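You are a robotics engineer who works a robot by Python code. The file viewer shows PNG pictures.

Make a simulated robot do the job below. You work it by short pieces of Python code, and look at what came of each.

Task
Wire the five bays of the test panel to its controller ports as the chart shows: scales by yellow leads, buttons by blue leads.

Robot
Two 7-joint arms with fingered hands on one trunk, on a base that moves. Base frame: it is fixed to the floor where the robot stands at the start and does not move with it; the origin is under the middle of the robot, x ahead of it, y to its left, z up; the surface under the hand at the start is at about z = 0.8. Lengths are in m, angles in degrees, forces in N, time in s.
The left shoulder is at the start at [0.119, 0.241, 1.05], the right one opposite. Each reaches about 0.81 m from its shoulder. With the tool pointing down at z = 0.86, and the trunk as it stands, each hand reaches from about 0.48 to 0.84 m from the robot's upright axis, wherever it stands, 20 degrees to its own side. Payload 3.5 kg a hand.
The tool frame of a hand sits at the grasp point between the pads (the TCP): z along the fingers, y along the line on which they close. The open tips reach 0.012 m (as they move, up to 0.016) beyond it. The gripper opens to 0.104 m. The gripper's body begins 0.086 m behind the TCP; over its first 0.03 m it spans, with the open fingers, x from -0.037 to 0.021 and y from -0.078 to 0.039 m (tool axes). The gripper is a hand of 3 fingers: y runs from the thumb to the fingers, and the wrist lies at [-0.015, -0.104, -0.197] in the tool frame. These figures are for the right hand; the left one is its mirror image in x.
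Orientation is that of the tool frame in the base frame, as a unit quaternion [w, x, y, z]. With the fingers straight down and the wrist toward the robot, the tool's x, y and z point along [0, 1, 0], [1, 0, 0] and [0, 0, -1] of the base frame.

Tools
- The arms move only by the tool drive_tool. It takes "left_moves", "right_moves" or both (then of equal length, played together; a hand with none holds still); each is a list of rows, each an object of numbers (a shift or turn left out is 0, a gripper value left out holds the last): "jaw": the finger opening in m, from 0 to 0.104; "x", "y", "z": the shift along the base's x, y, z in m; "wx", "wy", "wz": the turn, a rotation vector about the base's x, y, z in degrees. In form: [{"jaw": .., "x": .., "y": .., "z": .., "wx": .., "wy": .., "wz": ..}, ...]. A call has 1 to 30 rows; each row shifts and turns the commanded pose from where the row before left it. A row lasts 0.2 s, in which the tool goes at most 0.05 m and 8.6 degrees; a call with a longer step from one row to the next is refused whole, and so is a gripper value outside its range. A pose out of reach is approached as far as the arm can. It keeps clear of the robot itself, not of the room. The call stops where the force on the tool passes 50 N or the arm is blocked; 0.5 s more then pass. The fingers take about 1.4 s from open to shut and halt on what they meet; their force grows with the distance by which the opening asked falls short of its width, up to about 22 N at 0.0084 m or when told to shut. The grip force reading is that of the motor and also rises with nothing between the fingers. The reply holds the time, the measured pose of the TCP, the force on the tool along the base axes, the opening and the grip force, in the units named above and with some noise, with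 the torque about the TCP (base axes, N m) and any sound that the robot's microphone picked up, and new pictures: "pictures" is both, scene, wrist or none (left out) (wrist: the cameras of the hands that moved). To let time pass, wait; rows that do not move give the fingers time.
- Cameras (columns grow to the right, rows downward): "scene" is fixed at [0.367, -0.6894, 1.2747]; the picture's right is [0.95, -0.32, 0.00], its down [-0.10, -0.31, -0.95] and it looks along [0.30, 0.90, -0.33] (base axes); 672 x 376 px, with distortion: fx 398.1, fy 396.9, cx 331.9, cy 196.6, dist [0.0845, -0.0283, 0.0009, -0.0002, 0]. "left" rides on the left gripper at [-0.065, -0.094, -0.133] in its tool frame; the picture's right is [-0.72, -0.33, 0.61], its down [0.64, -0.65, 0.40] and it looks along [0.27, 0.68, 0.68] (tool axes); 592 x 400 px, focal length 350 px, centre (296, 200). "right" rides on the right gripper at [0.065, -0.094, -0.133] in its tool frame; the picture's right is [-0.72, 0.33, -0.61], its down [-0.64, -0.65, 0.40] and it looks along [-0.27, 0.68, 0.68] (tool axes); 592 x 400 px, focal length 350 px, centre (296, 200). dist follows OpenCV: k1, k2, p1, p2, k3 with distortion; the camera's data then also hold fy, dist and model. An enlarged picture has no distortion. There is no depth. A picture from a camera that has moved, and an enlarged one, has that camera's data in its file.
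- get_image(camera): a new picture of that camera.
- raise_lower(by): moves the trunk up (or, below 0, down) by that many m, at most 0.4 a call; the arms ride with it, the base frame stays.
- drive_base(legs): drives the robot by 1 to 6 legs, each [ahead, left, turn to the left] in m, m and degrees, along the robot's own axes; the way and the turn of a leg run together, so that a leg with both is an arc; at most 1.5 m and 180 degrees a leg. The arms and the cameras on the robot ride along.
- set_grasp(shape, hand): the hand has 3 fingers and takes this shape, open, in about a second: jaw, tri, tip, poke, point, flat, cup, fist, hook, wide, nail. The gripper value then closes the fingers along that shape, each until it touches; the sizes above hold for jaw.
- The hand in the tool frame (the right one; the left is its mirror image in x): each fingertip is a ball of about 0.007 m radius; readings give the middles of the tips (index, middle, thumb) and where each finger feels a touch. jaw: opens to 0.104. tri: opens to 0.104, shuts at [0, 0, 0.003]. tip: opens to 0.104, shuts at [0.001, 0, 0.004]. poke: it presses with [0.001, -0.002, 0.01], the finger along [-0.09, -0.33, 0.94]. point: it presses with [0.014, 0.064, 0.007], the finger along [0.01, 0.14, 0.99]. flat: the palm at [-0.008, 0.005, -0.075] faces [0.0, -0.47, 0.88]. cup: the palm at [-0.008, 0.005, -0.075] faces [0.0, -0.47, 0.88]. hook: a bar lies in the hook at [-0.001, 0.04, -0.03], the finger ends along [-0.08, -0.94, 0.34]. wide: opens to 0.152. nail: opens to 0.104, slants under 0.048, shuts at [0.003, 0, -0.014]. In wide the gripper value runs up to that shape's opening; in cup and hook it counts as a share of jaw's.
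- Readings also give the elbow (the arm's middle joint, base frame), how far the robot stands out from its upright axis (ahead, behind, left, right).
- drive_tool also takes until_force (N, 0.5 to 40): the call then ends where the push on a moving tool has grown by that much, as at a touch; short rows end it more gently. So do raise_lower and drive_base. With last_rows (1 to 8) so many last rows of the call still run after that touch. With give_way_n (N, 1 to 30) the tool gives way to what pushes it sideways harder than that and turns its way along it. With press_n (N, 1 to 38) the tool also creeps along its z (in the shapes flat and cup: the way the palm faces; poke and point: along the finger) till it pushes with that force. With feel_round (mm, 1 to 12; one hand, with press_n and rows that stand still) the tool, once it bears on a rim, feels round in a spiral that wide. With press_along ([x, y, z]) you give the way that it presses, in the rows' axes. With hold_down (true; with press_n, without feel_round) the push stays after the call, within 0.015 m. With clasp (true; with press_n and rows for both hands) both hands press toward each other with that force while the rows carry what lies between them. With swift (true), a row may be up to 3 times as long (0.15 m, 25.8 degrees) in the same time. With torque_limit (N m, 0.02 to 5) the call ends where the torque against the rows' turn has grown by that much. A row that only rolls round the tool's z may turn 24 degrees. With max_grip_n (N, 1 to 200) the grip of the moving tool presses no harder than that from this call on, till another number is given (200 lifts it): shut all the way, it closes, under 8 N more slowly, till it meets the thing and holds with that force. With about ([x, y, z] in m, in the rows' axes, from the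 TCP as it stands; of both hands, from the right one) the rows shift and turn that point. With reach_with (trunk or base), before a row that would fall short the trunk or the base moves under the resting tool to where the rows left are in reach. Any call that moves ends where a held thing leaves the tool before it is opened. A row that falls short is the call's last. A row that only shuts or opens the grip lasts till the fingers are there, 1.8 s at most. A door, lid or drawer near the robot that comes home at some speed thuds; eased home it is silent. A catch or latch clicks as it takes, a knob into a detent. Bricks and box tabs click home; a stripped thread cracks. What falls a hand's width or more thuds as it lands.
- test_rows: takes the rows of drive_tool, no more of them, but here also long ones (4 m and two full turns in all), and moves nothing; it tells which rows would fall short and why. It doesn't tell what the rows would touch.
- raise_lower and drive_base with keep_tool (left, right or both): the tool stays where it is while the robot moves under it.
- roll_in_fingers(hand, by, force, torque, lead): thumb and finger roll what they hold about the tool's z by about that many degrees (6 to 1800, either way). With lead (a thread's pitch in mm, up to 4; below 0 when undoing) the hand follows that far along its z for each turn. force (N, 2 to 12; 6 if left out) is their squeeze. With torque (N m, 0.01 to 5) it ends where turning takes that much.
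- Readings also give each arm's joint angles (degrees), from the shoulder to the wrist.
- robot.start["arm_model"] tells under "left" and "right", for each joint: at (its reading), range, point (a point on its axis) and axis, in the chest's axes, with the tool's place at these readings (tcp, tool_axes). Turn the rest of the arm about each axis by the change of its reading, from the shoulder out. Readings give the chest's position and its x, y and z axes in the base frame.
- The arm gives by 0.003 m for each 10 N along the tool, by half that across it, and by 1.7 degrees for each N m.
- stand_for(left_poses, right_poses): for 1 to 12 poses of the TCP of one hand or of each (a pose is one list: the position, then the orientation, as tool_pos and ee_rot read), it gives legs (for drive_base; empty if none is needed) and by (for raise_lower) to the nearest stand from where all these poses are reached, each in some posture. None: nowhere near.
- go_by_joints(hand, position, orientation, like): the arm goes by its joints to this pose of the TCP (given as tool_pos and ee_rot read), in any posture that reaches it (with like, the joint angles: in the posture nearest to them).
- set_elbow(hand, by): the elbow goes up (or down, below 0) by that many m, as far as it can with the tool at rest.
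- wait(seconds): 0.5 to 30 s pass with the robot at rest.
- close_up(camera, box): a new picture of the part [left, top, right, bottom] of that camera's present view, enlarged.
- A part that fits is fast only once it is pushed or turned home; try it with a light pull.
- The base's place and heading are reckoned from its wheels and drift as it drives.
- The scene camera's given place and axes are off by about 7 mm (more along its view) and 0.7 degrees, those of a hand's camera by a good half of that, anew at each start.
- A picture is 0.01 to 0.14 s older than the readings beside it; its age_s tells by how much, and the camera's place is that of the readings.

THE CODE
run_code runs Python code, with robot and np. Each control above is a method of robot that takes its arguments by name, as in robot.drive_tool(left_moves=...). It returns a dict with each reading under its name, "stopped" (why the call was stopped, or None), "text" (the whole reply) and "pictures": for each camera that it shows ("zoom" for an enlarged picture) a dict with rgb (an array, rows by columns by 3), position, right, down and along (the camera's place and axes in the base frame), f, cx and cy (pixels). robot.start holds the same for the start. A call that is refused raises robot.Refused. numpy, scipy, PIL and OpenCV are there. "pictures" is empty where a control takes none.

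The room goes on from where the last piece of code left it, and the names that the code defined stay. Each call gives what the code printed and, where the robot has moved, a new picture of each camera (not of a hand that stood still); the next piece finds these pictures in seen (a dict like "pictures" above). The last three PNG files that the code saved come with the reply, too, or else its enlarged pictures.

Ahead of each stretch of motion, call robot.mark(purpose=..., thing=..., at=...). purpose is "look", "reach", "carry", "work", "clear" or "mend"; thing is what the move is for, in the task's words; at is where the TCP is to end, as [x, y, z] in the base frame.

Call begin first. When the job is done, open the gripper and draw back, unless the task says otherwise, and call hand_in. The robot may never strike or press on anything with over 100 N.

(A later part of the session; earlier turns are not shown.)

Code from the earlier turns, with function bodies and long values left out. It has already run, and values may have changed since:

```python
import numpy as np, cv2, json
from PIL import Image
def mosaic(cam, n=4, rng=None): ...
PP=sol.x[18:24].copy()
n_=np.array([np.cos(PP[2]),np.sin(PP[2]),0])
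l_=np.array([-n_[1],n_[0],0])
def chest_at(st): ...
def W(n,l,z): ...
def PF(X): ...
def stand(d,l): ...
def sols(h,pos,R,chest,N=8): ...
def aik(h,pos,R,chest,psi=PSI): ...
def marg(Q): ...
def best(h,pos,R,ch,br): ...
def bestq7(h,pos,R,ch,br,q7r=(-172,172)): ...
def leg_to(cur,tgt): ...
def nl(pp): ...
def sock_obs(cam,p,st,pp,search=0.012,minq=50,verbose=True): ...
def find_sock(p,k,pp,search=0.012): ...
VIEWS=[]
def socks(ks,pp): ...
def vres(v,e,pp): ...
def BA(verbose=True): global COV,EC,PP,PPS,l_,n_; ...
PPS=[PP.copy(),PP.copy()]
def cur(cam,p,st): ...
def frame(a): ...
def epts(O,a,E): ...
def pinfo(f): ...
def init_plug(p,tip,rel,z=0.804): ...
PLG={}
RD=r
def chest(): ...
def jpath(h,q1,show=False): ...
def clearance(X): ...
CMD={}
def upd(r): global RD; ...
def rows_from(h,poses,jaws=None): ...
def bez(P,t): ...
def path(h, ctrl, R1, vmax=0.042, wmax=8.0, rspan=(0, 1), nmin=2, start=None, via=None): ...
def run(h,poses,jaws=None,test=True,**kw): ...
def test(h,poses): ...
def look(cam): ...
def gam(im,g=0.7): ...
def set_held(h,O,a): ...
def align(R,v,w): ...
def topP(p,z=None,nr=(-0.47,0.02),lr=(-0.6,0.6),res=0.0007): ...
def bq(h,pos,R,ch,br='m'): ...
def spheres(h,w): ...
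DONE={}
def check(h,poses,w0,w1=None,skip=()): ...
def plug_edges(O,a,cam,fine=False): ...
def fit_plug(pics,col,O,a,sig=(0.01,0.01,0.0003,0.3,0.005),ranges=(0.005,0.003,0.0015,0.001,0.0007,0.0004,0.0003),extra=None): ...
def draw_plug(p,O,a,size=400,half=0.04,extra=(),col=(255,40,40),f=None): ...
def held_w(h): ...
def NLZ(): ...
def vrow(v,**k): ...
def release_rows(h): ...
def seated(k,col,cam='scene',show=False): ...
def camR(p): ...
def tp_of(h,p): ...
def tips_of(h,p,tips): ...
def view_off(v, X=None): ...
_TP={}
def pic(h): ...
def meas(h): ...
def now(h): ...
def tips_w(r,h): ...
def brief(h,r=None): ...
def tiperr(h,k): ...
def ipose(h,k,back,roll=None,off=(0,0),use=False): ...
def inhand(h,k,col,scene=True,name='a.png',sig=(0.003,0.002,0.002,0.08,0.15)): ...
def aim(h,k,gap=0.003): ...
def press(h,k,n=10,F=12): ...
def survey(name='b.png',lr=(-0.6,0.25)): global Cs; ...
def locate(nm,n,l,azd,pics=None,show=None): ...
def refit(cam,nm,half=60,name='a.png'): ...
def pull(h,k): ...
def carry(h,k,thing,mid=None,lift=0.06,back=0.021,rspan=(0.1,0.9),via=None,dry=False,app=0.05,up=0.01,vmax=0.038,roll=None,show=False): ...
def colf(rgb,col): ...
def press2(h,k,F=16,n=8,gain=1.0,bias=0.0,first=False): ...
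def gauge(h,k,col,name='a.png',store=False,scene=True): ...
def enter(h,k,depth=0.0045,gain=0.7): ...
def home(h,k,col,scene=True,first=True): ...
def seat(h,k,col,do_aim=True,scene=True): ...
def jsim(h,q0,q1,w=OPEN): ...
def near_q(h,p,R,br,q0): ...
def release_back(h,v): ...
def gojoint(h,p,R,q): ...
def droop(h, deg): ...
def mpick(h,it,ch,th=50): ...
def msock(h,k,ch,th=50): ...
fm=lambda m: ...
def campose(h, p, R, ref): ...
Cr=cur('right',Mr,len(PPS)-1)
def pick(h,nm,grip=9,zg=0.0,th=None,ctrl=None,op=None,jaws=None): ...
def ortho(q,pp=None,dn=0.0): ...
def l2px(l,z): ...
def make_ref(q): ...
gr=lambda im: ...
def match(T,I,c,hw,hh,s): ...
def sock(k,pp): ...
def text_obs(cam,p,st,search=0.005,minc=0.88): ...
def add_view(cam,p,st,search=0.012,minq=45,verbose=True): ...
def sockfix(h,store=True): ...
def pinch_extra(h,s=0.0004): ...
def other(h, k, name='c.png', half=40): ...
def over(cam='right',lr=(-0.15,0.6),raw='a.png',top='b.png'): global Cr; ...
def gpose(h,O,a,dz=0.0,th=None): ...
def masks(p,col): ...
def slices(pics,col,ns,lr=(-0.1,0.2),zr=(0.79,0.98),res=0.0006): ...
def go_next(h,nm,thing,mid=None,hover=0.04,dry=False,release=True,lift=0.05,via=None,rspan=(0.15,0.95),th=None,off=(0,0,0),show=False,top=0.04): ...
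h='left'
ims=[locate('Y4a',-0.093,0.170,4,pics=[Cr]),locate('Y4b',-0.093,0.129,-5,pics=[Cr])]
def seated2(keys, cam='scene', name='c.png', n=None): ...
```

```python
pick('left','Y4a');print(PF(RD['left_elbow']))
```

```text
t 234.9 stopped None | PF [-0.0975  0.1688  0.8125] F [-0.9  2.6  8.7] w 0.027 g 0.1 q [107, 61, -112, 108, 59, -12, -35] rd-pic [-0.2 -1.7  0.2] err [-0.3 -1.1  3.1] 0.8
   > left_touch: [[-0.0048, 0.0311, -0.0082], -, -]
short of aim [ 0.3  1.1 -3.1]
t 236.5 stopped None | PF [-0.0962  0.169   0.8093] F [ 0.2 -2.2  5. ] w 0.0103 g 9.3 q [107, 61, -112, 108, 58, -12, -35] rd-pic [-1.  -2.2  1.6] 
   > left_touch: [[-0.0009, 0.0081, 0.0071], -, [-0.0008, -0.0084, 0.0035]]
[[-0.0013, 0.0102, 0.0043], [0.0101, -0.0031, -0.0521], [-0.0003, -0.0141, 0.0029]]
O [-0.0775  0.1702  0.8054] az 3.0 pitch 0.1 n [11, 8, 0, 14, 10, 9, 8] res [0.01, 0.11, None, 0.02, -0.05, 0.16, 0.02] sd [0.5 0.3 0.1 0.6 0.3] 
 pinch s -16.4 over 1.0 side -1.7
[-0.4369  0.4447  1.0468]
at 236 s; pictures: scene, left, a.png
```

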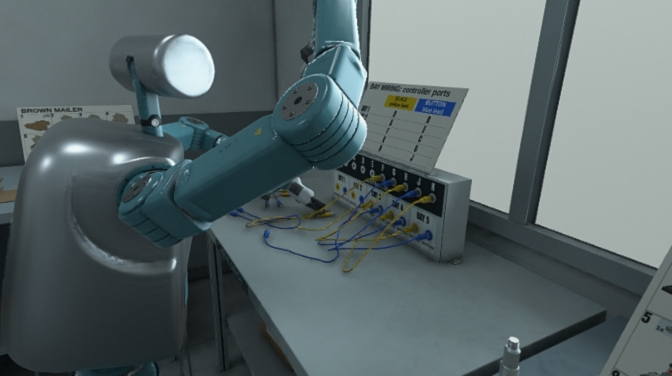

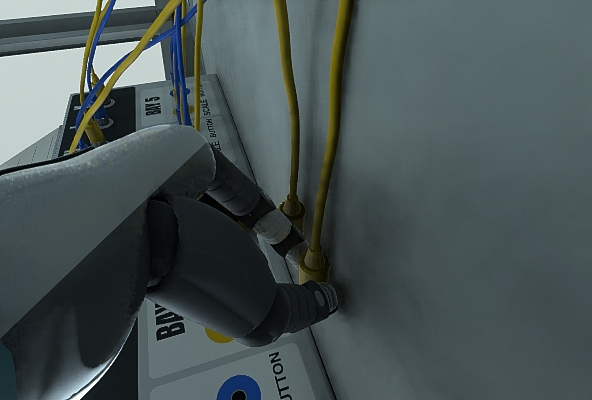

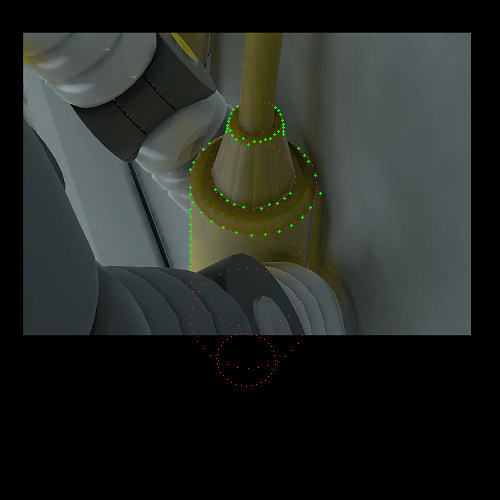

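```python
h='left';droop(h,3)
r=carry(h,'S1','yellow lead to bay 1 scale',lift=0.05,app=0.045,up=0.008,show=True)
_TP.clear();gauge(h,'S1','Y',store=True);print(PF(RD['left_elbow']));over(raw=None)
```

```text
5 min clear panel/table/body-table/plugs [ 29.  42.  71. 125.] every row is in reach
[[-0.096  0.171  0.825]
 [-0.09   0.19   0.85 ]
 [-0.075  0.216  0.863]
 [-0.051  0.232  0.864]
 [-0.04   0.234  0.862]]
t 238.1 stopped None | PF [-0.0402  0.2341  0.8592] F [-0.7 -0.7 -0.9] w 0.0078 g 3.7 q [109, 59, -103, 86, 127, -29, -103] rd-pic [-1.3 -1.1  1.4] err [-0.6  0.4 -2.9] 0.7
   > left_touch: [[0.0005, 0.0052, 0.0042], -, [0.0001, -0.0094, 0.003]]
[[-0.0007, 0.0104, 0.0043], [0.0093, -0.0032, -0.0552], [0.0001, -0.0153, 0.0022]]
marks 35 true-reported [-0.9  0.1  0.3]
n [20, 10, 0, 16, 10, 10, 10] res [0.08, 0.06, None, 0.01, -0.07, 0.06, -0.0] 
  tip-socket (array([-10.8,   0.4,  -3.7]), array([-0. , -0.6])) pinch s -17.6 over 2.5 side -2.4
[-0.427   0.4422  1.0567]
at 238 s; pictures: scene, left, a.png, b.png
```

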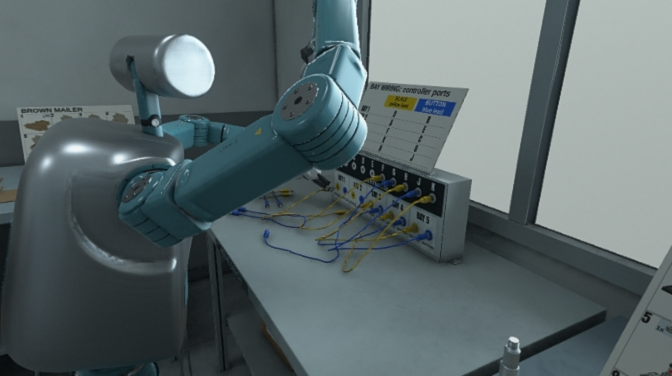

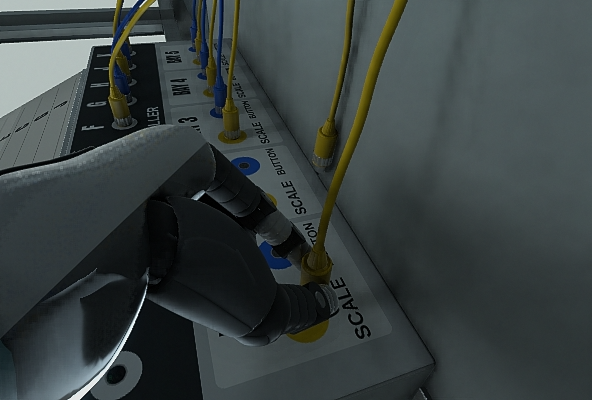

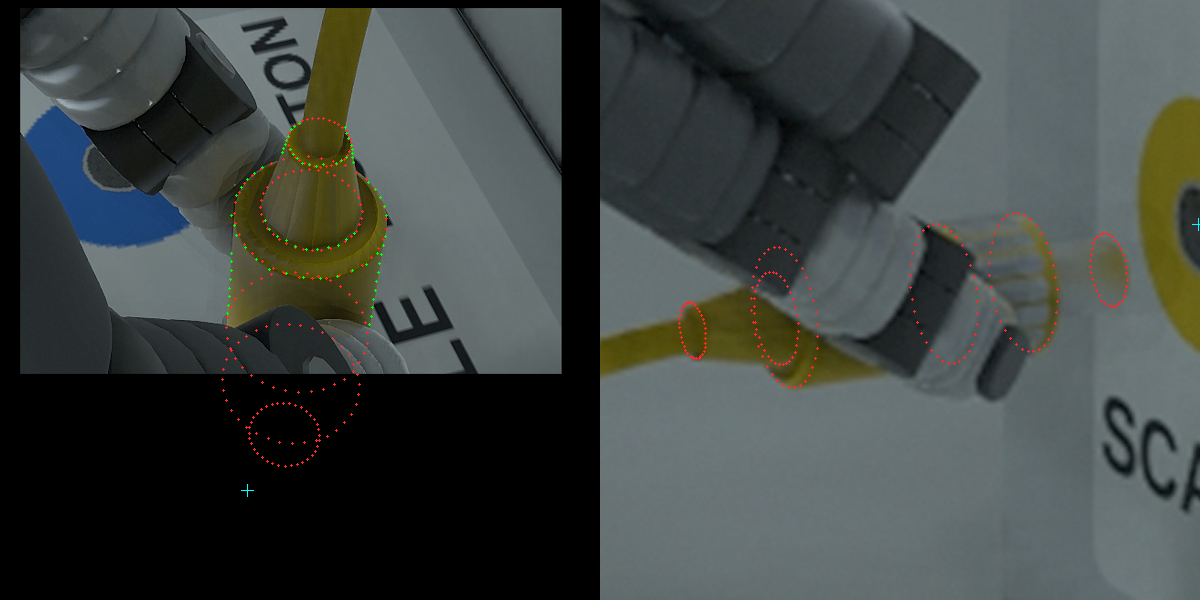

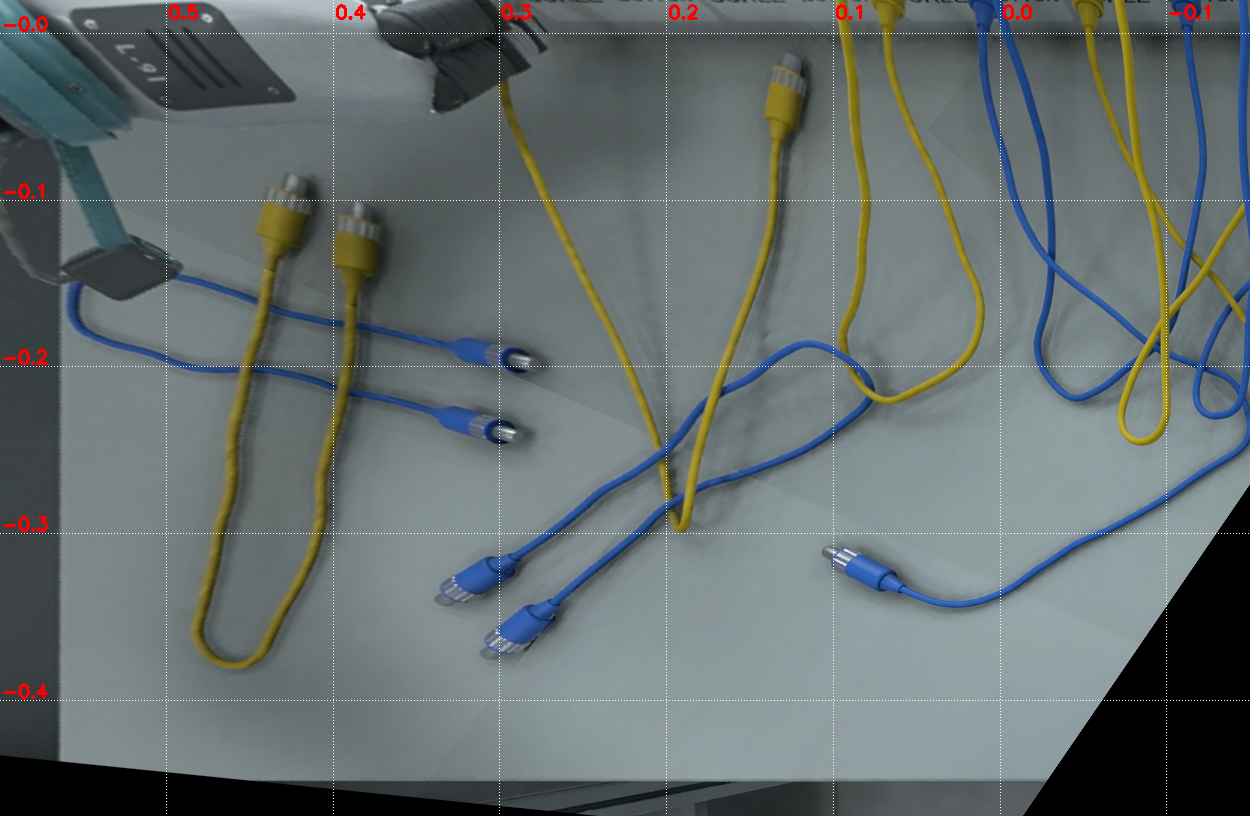

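```python
def home(h,k,col,scene=True,first=True,do_pull=False):
    for i in range(3):
        r=press2(h,k,F=16+i,bias=0.0008 if(i==0 and first) else 0,first=(i==0 and first));e,an=gauge(h,k,col,scene=scene)
        if 'snap' in r['text']: break
        if np.abs(an).max()>9: print('cocked');return False
    else: print('no snap');return False
    return True
def Fnow(h,n=4):
    F=[look(h)[1].get(h+'_force') for i in range(n)];return None if F[0] is None else (np.mean(F,0)@NLZ()).round(1)
ok=seat('left','S1','Y');print(ok,Fnow('left'));print(look('left')[1]['text'])
if ok: DONE['S1']='Y4a';seated2(['S1'],'scene','c.png')
```

```text
t 239.0 stopped None | PF [-0.0325  0.2348  0.8638] F [-0.4 -0.6  0.3] w 0.0078 g 4.1 q [108, 58, -102, 84, 127, -30, -104] rd-pic [-1.2 -2.   0.5] err [-0.   1.1  1.2] 0.3
   > left_touch: [[-0.0001, 0.0053, 0.0048], -, [0.0004, -0.0087, 0.003]]
marks 36 true-reported [-0.5 -0.6 -0.6]
n [22, 10, 0, 16, 10, 10, 11] res [0.07, 0.06, None, 0.01, -0.07, 0.04, 0.01] 
  tip-socket (array([-2.4,  0.3,  0.3]), array([-0. ,  0.1])) pinch s -17.8 over 2.6 side -2.4
t 240.8 stopped None | PF [-0.0259  0.2329  0.8642] F [-1.6  0.1  0.9] w 0.0105 g 7.1 q [109, 57, -103, 82, 130, -30, -106] rd-pic [-2.2 -0.7  0.5] 
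   > left_touch: [[-0.0006, 0.0046, 0.0038], -, [-0.0003, -0.0093, 0.0026]]
(array([ 4.2, -1.5,  0.8]), array([-0. ,  0.1]))
marks 40 true-reported [-0.8  0.8  0. ]
n [23, 10, 0, 16, 10, 10, 11] res [0.06, 0.05, None, 0.01, -0.01, 0.03, 0.01] 
  tip-socket (array([ 2.6,  0.2, -0.1]), array([ 0.9, -3.4])) pinch s -16.9 over 2.8 side -2.6
t 242.9 stopped None | PF [-0.0169  0.2346  0.8634] F [-10.3  -1.4  -0.7] w 0.0085 g 19.8 q [107, 55, -101, 78, 131, -32, -108] rd-pic [-0.5 -1.3  0.7] 
   > left_touch: [[-0.0011, 0.0053, 0.0036], -, [-0.0017, -0.0101, 0.0034]]
   > heard: snap
[[-0.0013, 0.0092, 0.0043], [0.0083, -0.0023, -0.0598], [-0.0012, -0.0127, 0.0021]]
marks 38 true-reported [-0.3  0.  -0.3]
n [16, 10, 0, 16, 11, 9, 10] res [0.05, 0.07, None, -0.0, -0.01, 0.05, 0.01] 
  tip-socket (array([10.7,  0.4,  0.1]), array([0.6, 0.1])) pinch s -15.8 over 2.0 side -2.3
True None
taken
S1 [0.9 0.  0. ] 21 | cam [-0.2  0.2  0.2] 49
at 243 s; pictures: scene, left, b.png, a.png, c.png
```

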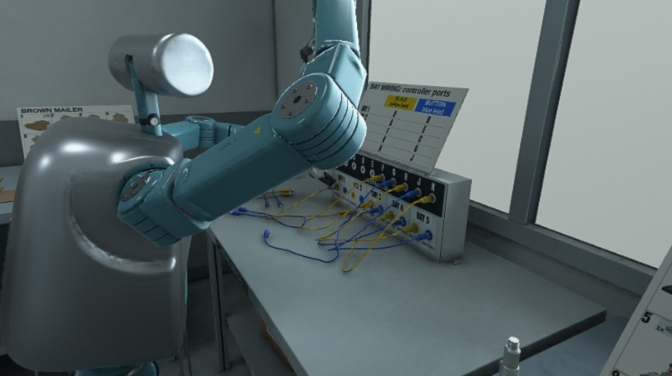

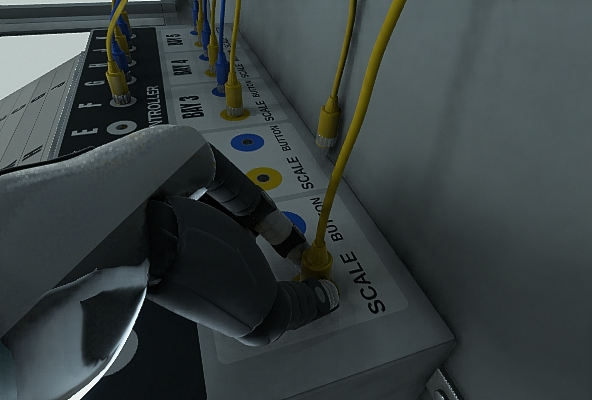

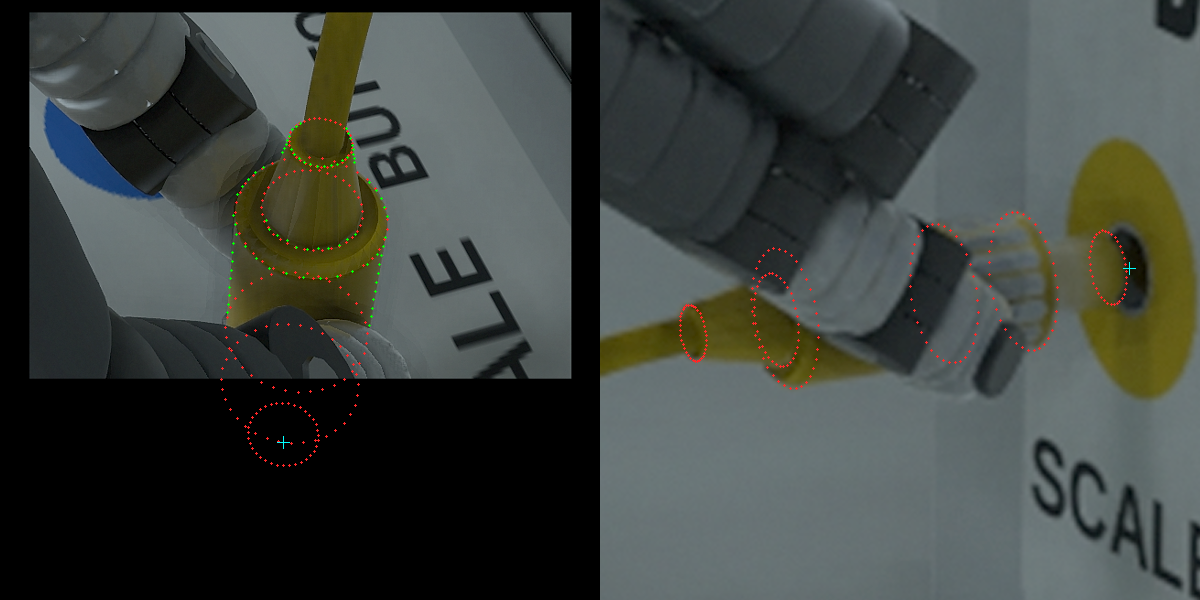

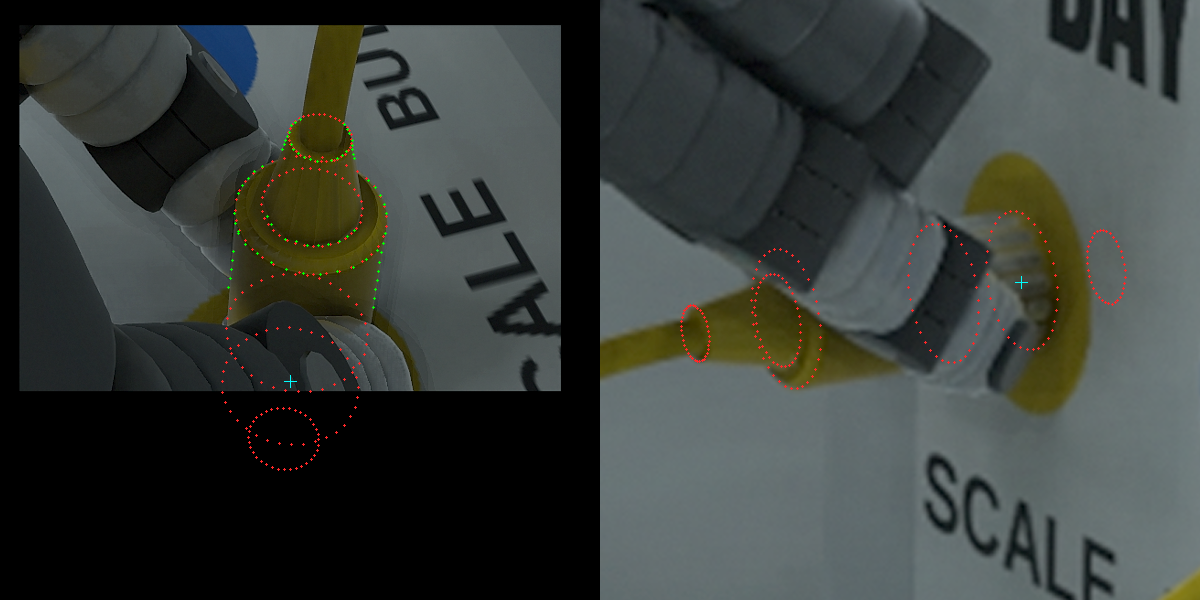

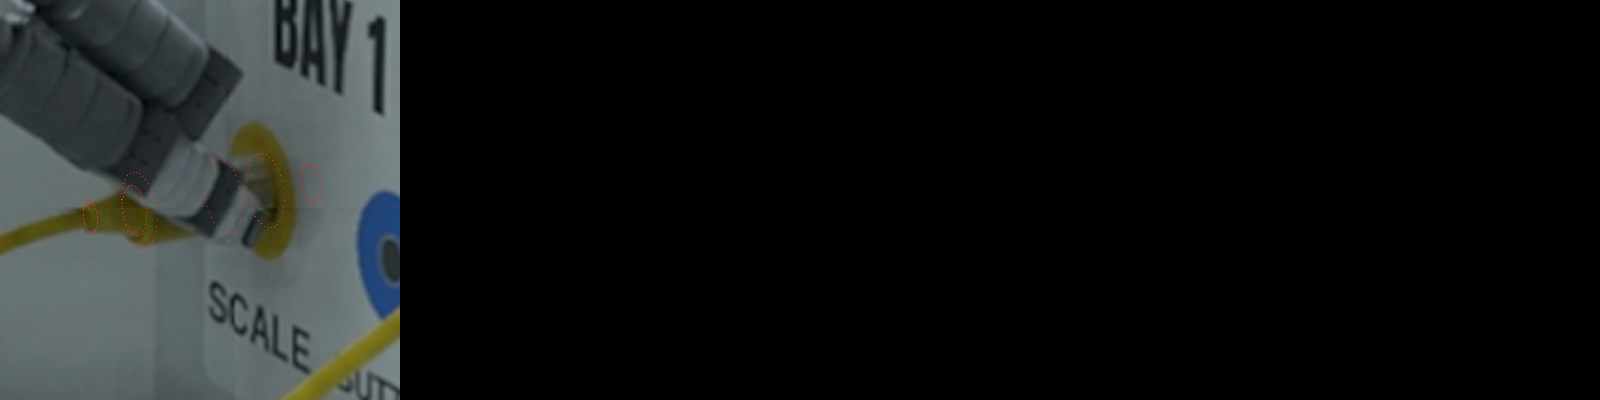

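```python
h='left'
r=upd(robot.drive_tool(left_moves=[vrow(-0.0006*n_),vrow(-0.0006*n_),dict(),dict()]));brief(h);print(r['text'][:900])
_TP.clear();gauge(h,'S1','Y')
```

```text
t 243.7 stopped None | PF [-0.0172  0.2345  0.8635] F [-8.  -1.   0.2] w 0.0085 g 20.0 q [107, 55, -101, 78, 131, -32, -108] rd-pic [-0.5 -1.4  0.6] 
   > left_touch: [[-0.001, 0.0065, 0.0039], -, [-0.001, -0.0087, 0.0022]]
clock: 243.7
left_tool_pos: [0.8016, 0.5767, 0.8641]
left_ee_rot: [-0.034, 0.915, 0.073, 0.396]
left_force: [-7.7, -2.4, 0.2]
left_mean force: [-7.6, -2.2, -0.32]
left_ft_torque: [0.0, 0.01, -0.02]
left_grip_width: 0.0085
left_gripper_force: 20.0
left_shape: tip
left_fingertips: [[-0.0013, 0.0092, 0.0043], [0.0083, -0.0023, -0.0598], [-0.0012, -0.0127, 0.0021]]
left_touch: [[-0.001, 0.0065, 0.0039], -, [-0.001, -0.0087, 0.0022]]
left_joint angles: [107.0, 54.8, -100.7, 78.5, 130.8, -31.9, -107.6]
left_elbow: [0.3775, 0.6939, 1.0541]
right_tool_pos: [0.635, 0.126, 1.1832]
right_ee_rot: [0.214, -0.159, 0.963, 0.035]
right_force: [-0.7, 0.2, 1.4]
right_mean force: [0.34, -0.13, 0.5]
right_ft_torque: [0.01, 0.01, 0.02]
right_grip_width: 0.0248
right_gripper_force: 0.0
right_shape: tip
right_fingertips: [[-0.0006, 0.0205, 0.0037], [-0.0097, -0.0041, -0.0471], [-0.0009, -0.0213, 0.0029]]
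right
marks 38 true-reported [-0.3  0.  -0.4]
n [12, 10, 0, 16, 11, 10, 11] res [0.04, 0.06, None, 0.0, 0.02, -0.01, -0.01] 
  tip-socket (array([10.6,  0.4,  0.2]), array([0.4, 0.1])) pinch s -16.0 over 1.9 side -2.2
at 244 s; pictures: scene, a.png
```

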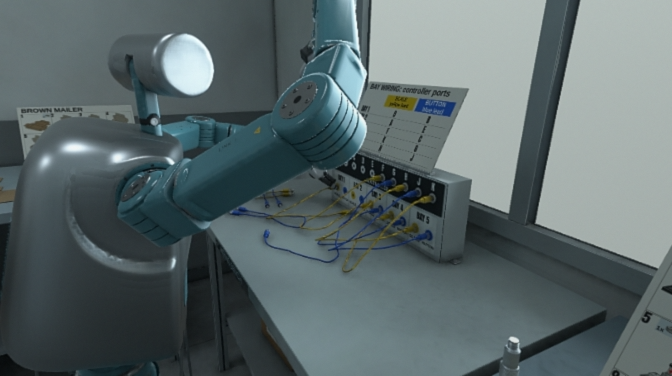

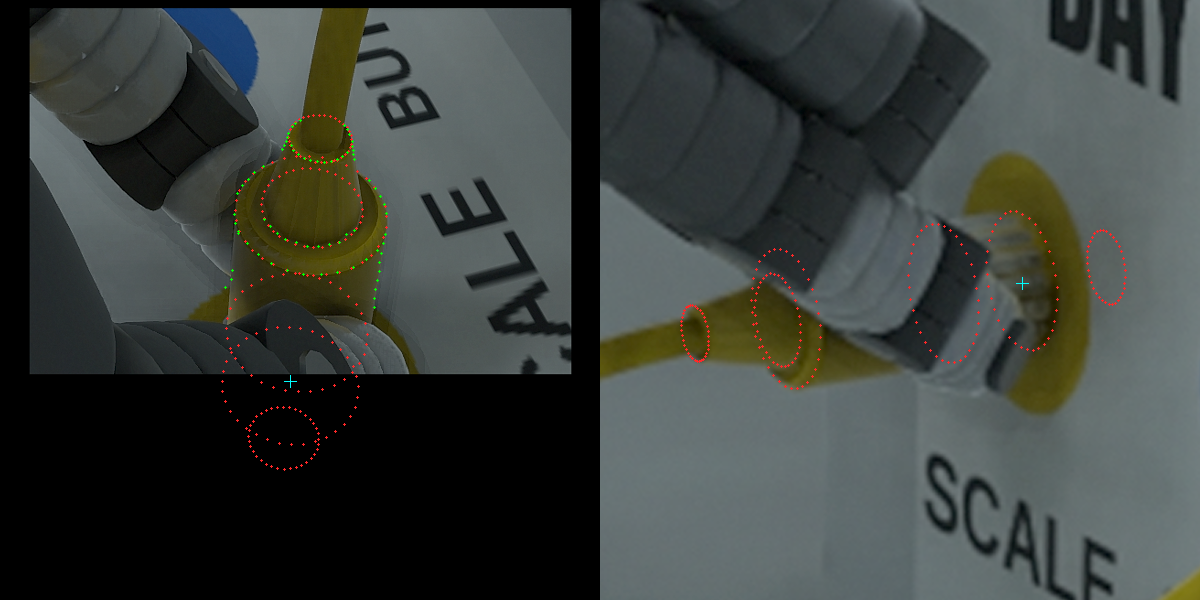

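```python
r=upd(robot.drive_tool(left_moves=[vrow(-0.002*n_),vrow(-0.0016*n_),vrow(-0.0009*n_),dict(),dict()]));brief(h);print(np.array(r['left_mean force'])@NLZ())
_TP.clear();gauge(h,'S1','Y')
```

```text
t 244.8 stopped None | PF [-0.0176  0.2344  0.8625] F [ 2.  -3.5 -1.5] w 0.0085 g 19.8 q [107, 56, -101, 79, 130, -31, -107] rd-pic [-2.1 -1.6  1. ] 
   > left_touch: [[-0.0006, 0.0059, 0.0041], -, [-0.0006, -0.0076, 0.0031]]
[ 1.853  -3.8496 -1.64  ]
marks 38 true-reported [-1.1  0.8  0.4]
n [14, 10, 0, 16, 10, 11, 11] res [0.09, 0.07, None, 0.01, 0.0, 0.01, 0.01] 
  tip-socket (array([10.5,  0.4,  0.1]), array([-0.5, -0.3])) pinch s -16.5 over 2.5 side -2.3
at 245 s; pictures: scene, a.png
```

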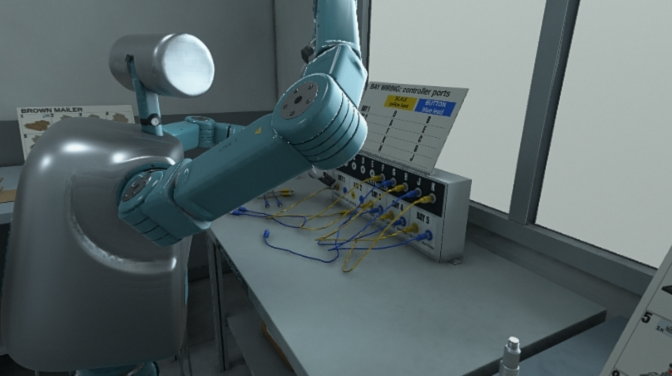

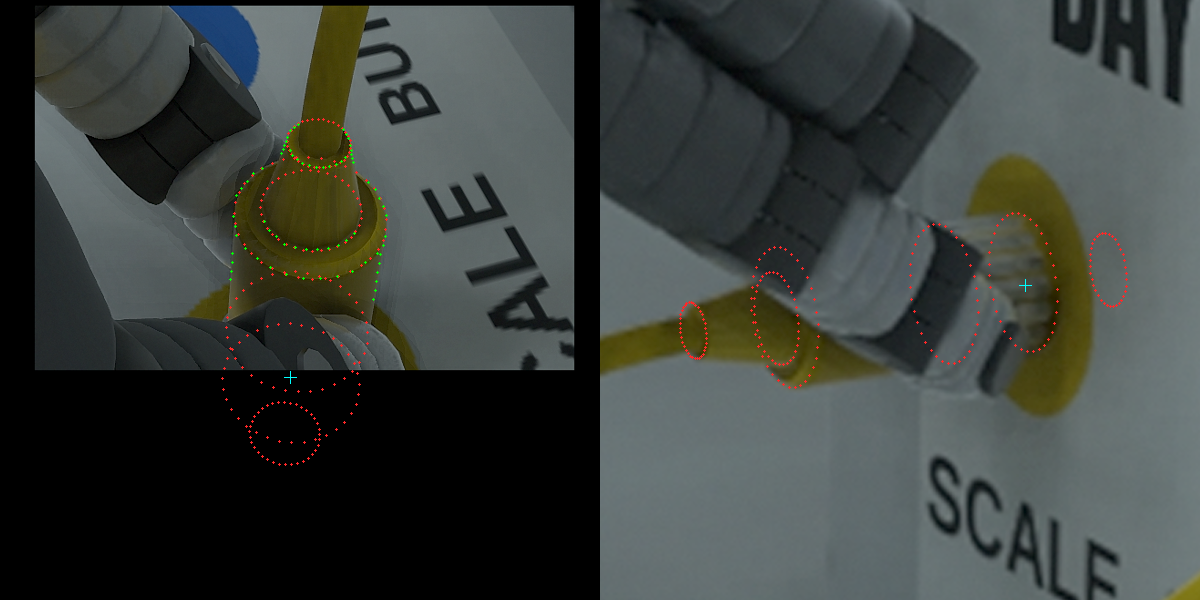

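```python
def pull(h,k,col,F=1.9):
    Fn=np.dot(RD[h+'_force'],n_);d=np.clip((F-Fn)/2150,0.001,0.009);v=-d*n_+0.15*d*l_*(-1 if h=='left' else 1)
    r=upd(robot.drive_tool(**{h+'_moves':[vrow(0.45*v),vrow(0.35*v),vrow(0.2*v),dict(),dict()]}));CMD.pop(h,None)
    print('pull: back %.1f mm, mean force'%(d*1e3),(np.array(r[h+'_mean force'])@NLZ()).round(1),[x for x in r['text'].split('\n') if 'heard' in x]);_TP.clear();return gauge(h,k,col)
over(raw='a.png')
ims=[locate(nm,n,l,a,pics=[Cr]) for nm,n,l,a in[('Bc1',-0.327,0.308,120),('Bc2',-0.357,0.283,130),('Bd1',-0.322,0.081,62),('Be1',-0.194,0.305,-102),('Be2',-0.236,0.313,-104),('Y4b',-0.035,0.126,-8),('Y5a',-0.128,0.382,-4),('Y5b',-0.112,0.425,-10)]]
Image.fromarray(np.vstack([np.hstack(ims[:4]),np.hstack(ims[4:])])).save('c.png')
```

```text
Bc1 O [-0.3347  0.3204  0.805 ] az 122.8 pitch 0.0 n [24, 10, 11, 16, 0, 0, 0] res [0.03, -0.1, -0.02, -0.01, None, None, None] sd [0.4 0.3 0.3 0.7 0.2]
Bc2 O [-0.3656  0.2934  0.805 ] az 134.4 pitch 0.0 n [23, 10, 11, 16, 0, 0, 0] res [-0.19, -0.12, -0.12, -0.04, None, None, None] sd [0.3 0.3 0.3 0.8 0.2]
Bd1 O [-0.3151  0.0918  0.805 ] az 62.9 pitch 0.0 n [24, 10, 10, 16, 0, 0, 0] res [-0.09, -0.16, -0.05, -0.04, None, None, None] sd [0.3 0.2 0.3 0.6 0.2]
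Be1 O [-0.1975  0.2846  0.805 ] az -101.9 pitch -0.0 n [18, 4, 7, 8, 0, 0, 0] res [-0.02, -0.81, -0.13, -0.33, None, None, None] sd [0.6 0.2 0.3 1.1 0.2]
Be2 O [-0.2402  0.2939  0.805 ] az -106.2 pitch -0.0 n [18, 4, 7, 8, 0, 0, 0] res [-0.02, -0.67, -0.13, -0.36, None, None, None] sd [0.6 0.2 0.3 1.1 0.2]
Y4b O [-0.0167  0.1188  0.805 ] az -7.0 pitch -0.0 n [24, 10, 11, 8, 0, 0, 0] res [-0.16, -0.42, -0.09, -0.12, None, None, None] sd [0.3 0.3 0.3 1.2 0.2]
Y5a O [-0.1143  0.3795  0.805 ] az -5.5 pitch -0.0 n [24, 10, 11, 8, 0, 0, 0] res [-0.07, -0.23, -0.02, 0.01, None, None, None] sd [0.2 0.5 0.3 1.4 0.2]
Y5b O [-0.0974  0.4201  0.805 ] az -14.7 pitch -0.0 n [24, 10, 11, 8, 0, 0, 0] res [-0.07, -0.17, -0.07, -0.07, None, None, None] sd [0.2 0.6 0.3 1.3 0.2]
at 245 s; pictures: a.png, b.png, c.png
```

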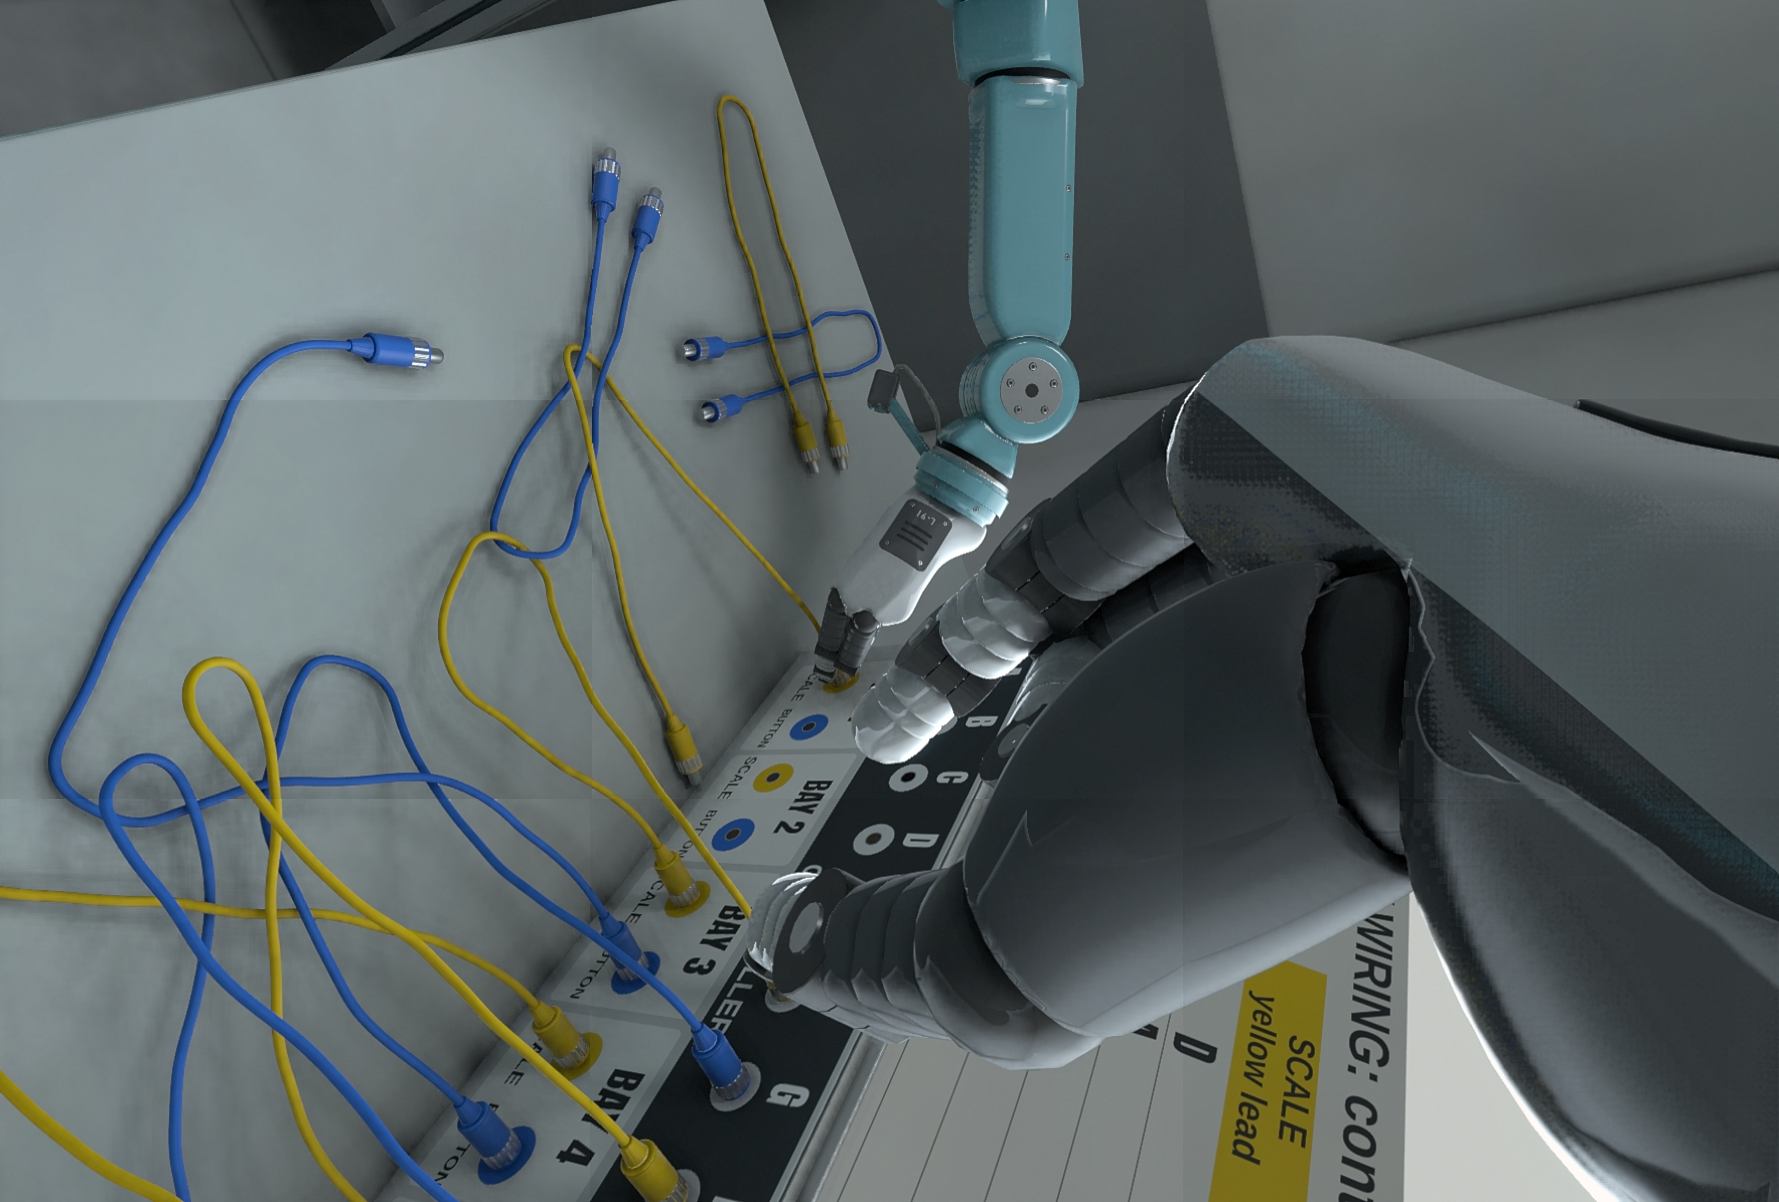

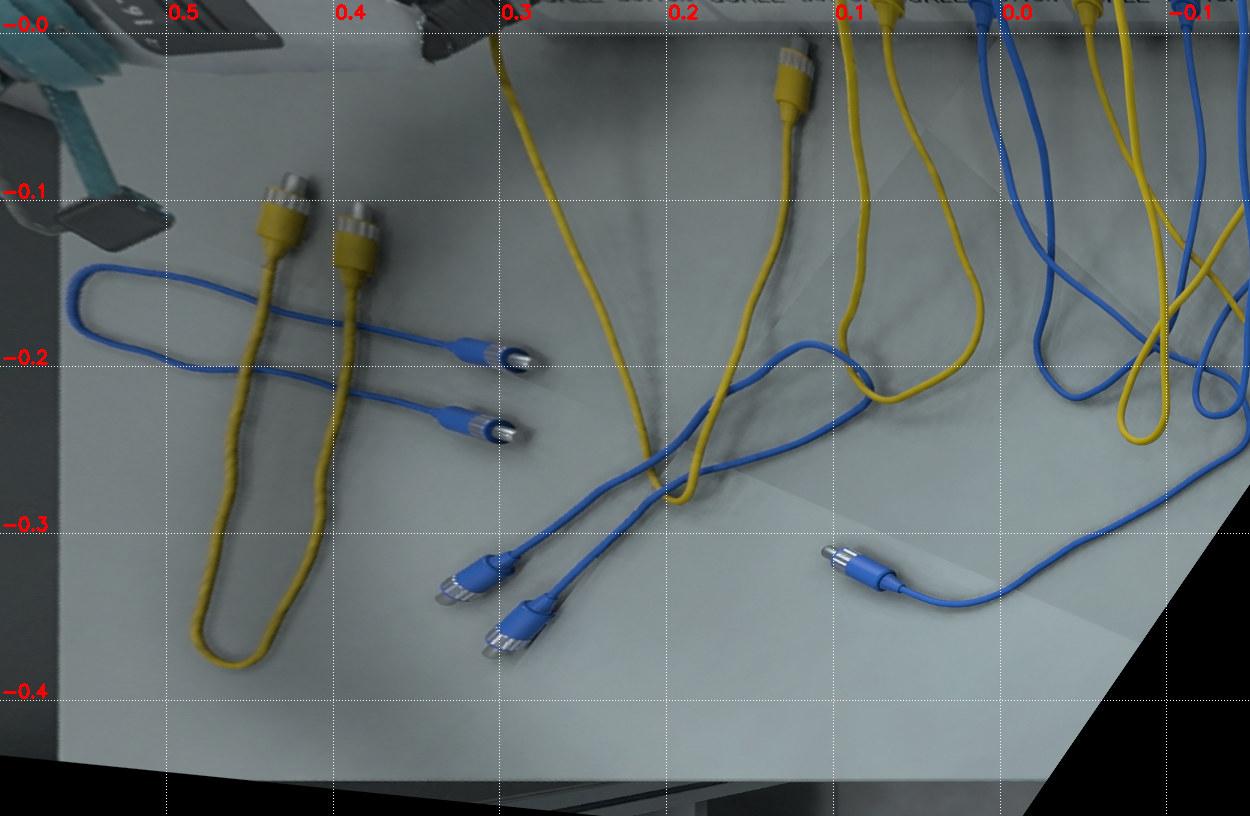

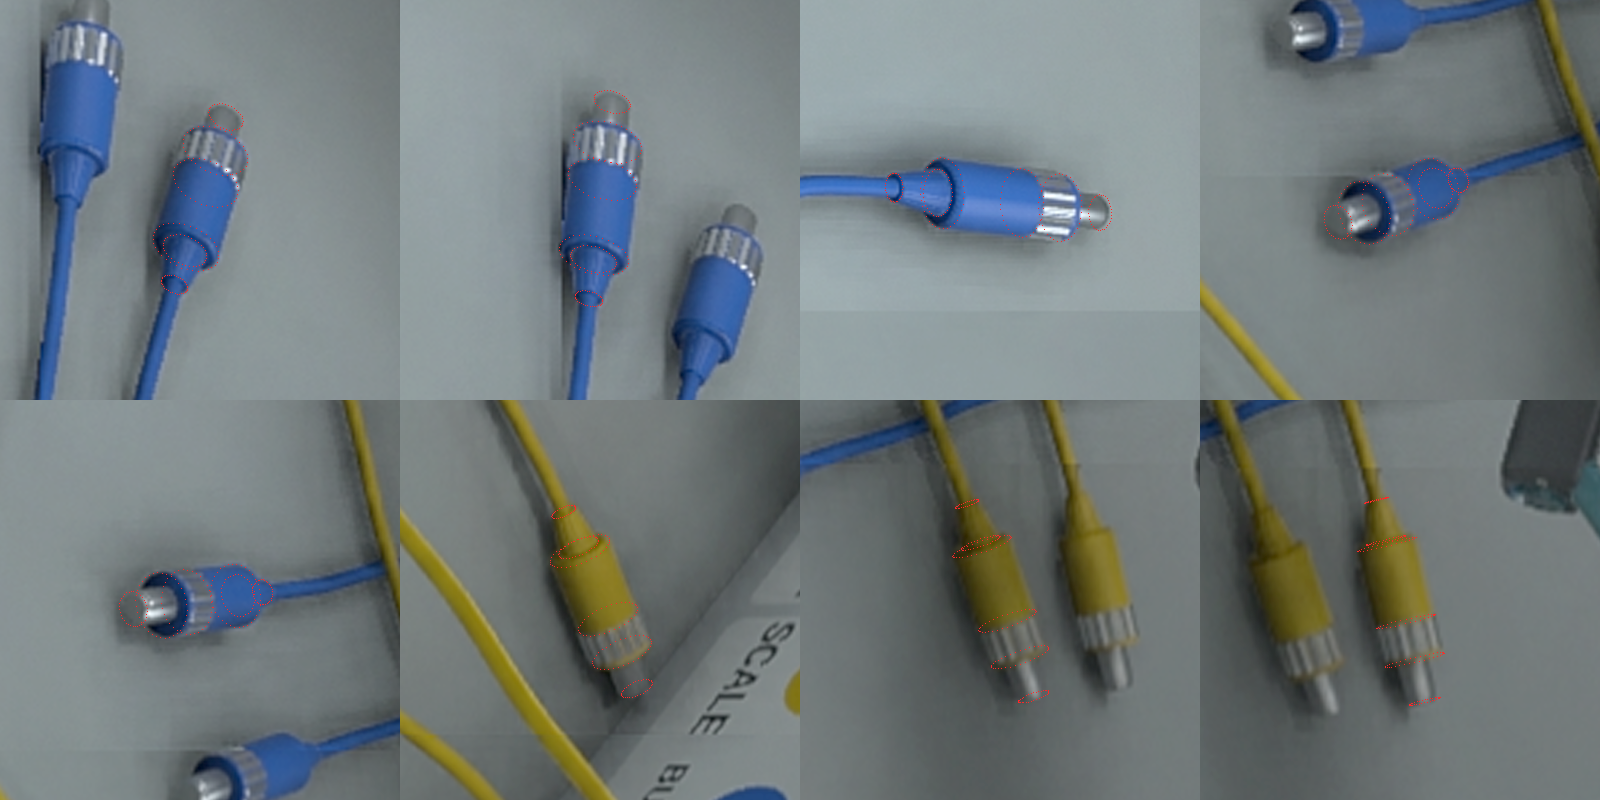

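```python
NM=['Bc1','Bc2','Bd1','Be1','Be2','Y4b','Y5a','Y5b'];KS=['B3','B2','S2','B1','F','E','D','C','B','A']
def mp2(h,nm,ch,th=50):
    f=PLG[nm];return [min(bq(h,*gpose(h,f['O'],f['a'],dz,th),ch,b)[0] for dz in(0,0.05)) for b in 'mp']
f2=lambda m:'%3s/%-3s'%tuple(str(x) if x>0 else '.' for x in m)
print(' '*17,*['%7s'%k for k in NM],*['%4s'%k for k in KS])
for d in(0.705,0.73):
  for l0 in(0.1,0.14,0.17,0.2,0.24,0.28):
    ch=chest_at(stand(d,l0))
    for h in('left','right'):
        print('%.3f %5.2f %5s'%(d,l0,h),*[f2(mp2(h,k,ch)) for k in NM],*['%4d'%msock(h,k,ch)[0] for k in KS])
print([l for l in RD['text'].split('\n') if 'stands' in l or 'trunk' in l or 'robot x' in l])
```

```text
Bc1     Bc2     Bd1     Be1     Be2     Y4b     Y5a     Y5b   B3   B2   S2   B1    F    E    D    C    B    A
0.705  0.10  left  13/13   13/13    ./.     3/6     4/10   50/42   30/30   47/47    25   44   51   48   25   35   44   51   48   47
0.705  0.10 right   ./.     ./.    14/14    ./.     ./.    43/13    ./.     ./.     47   51   43   34   47   49   51   43   34   24
0.705  0.14  left  13/13   11/11    ./.     ./10    2/14   47/37   26/26   41/41    17   37   46   50   17   28   37   46   50   48
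0.705  0.14 right   6/6     4/6    14/14    ./.     ./.    46/16    6/5     ./.     48   49   49   41   48   48   49   49   41   31
0.705  0.17  left  11/11    8/8     ./.     1/13    2/16   42/35   24/24   38/38    11   32   41   50   11   22   32   41   50   49
0.705  0.17 right  10/14    5/13   14/14    ./.     ./.    43/19   12/10    ./.     49   48   51   46   49   47   48   51   46   37
0.705  0.20  left   6/6     4/4     ./.     2/15    5/18   37/32   22/22   35/35     2   26   36   45    2   16   26   36   45   51
0.705  0.20 right  12/20    7/18   15/15    ./.     ./.    42/22   18/11    3/3     50   47   49   51   50   48   47   49   51   42
0.705  0.24  left   2/2     ./.     ./.     4/17    7/21   30/29   21/21   32/32   -99   18   29   38  -99    6   18   29   38   47
0.705  0.24 right  12/26    8/22   17/17    ./.     ./.    40/28   26/7    12/10    53   48   48   49   53   49   48   48   49   49
0.705  0.28  left   ./.     ./.     ./.     6/18    9/23   22/22   21/21   31/31   -99    9   21   31  -99   -9    9   21   31   40
0.705  0.28 right  12/27    6/23   21/21    ./.     ./.    40/35   33/4    20/12    57   49   47   48   57   52   49   47   48   50
0.730  0.10  left  12/12   12/12    ./.     ./.     4/6    50/49   36/36   50/53    23   41   50   56   23   32   41   50   56   55
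0.730  0.10 right   ./.     ./.    20/20    ./.     ./.    41/17    ./.     ./.     55   49   40   31   55   56   49   40   31   21
0.730  0.14  left  13/13   11/11    ./.     2/3     2/10   44/43   32/32   48/48    14   35   43   52   14   25   35   43   52   56
0.730  0.14 right   ./.     ./1    19/19    ./.     ./.    47/20    5/4     ./.     55   55   47   38   55   55   55   47   38   29
0.730  0.17  left  10/10    8/8     ./.     ./6     ./12   39/39   30/30   44/44     6   29   38   47    6   19   29   38   47   55
0.730  0.17 right   5/9     1/9    20/20    ./.     ./.    50/23   11/9     ./.     56   56   51   43   56   55   56   51   43   34
0.730  0.20  left   7/7     4/4     ./.     ./8     1/14   34/34   28/28   42/42    -6   23   33   42   -6   12   23   33   42   50
0.730  0.20 right   7/16    2/14   21/21    ./.     ./.    48/27   17/12    2/2     58   55   56   48   58   55   55   56   48   39
0.730  0.24  left   2/2     ./.     ./.     ./9     3/16   27/27   27/27   39/39   -99   15   26   35  -99    0   15   26   35   44
0.730  0.24 right   8/21    3/18   23/23    ./.     ./.    47/32   25/8    11/9     61   55   55   54   61   57   55   55   54   46
0.730  0.28  left   ./.     ./.     ./.     ./10    5/17   19/19   27/27   37/37   -99    4   18   28  -99  -99    4   18   28   37
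0.730  0.28 right   8/22    3/18   26/26    ./.     ./.    47/39   33/6    19/13    65   56   55   55   58   60   56   55   55   52
['trunk travel left (down, up): [-0.155, 0.599]', 'robot x, y, heading: [0.1502, 0.1769, 9.9]', 'stands out: [0.724, 0.24, 0.538, 0.507]']
at 245 s; pictures: none, as the robot has not moved
```

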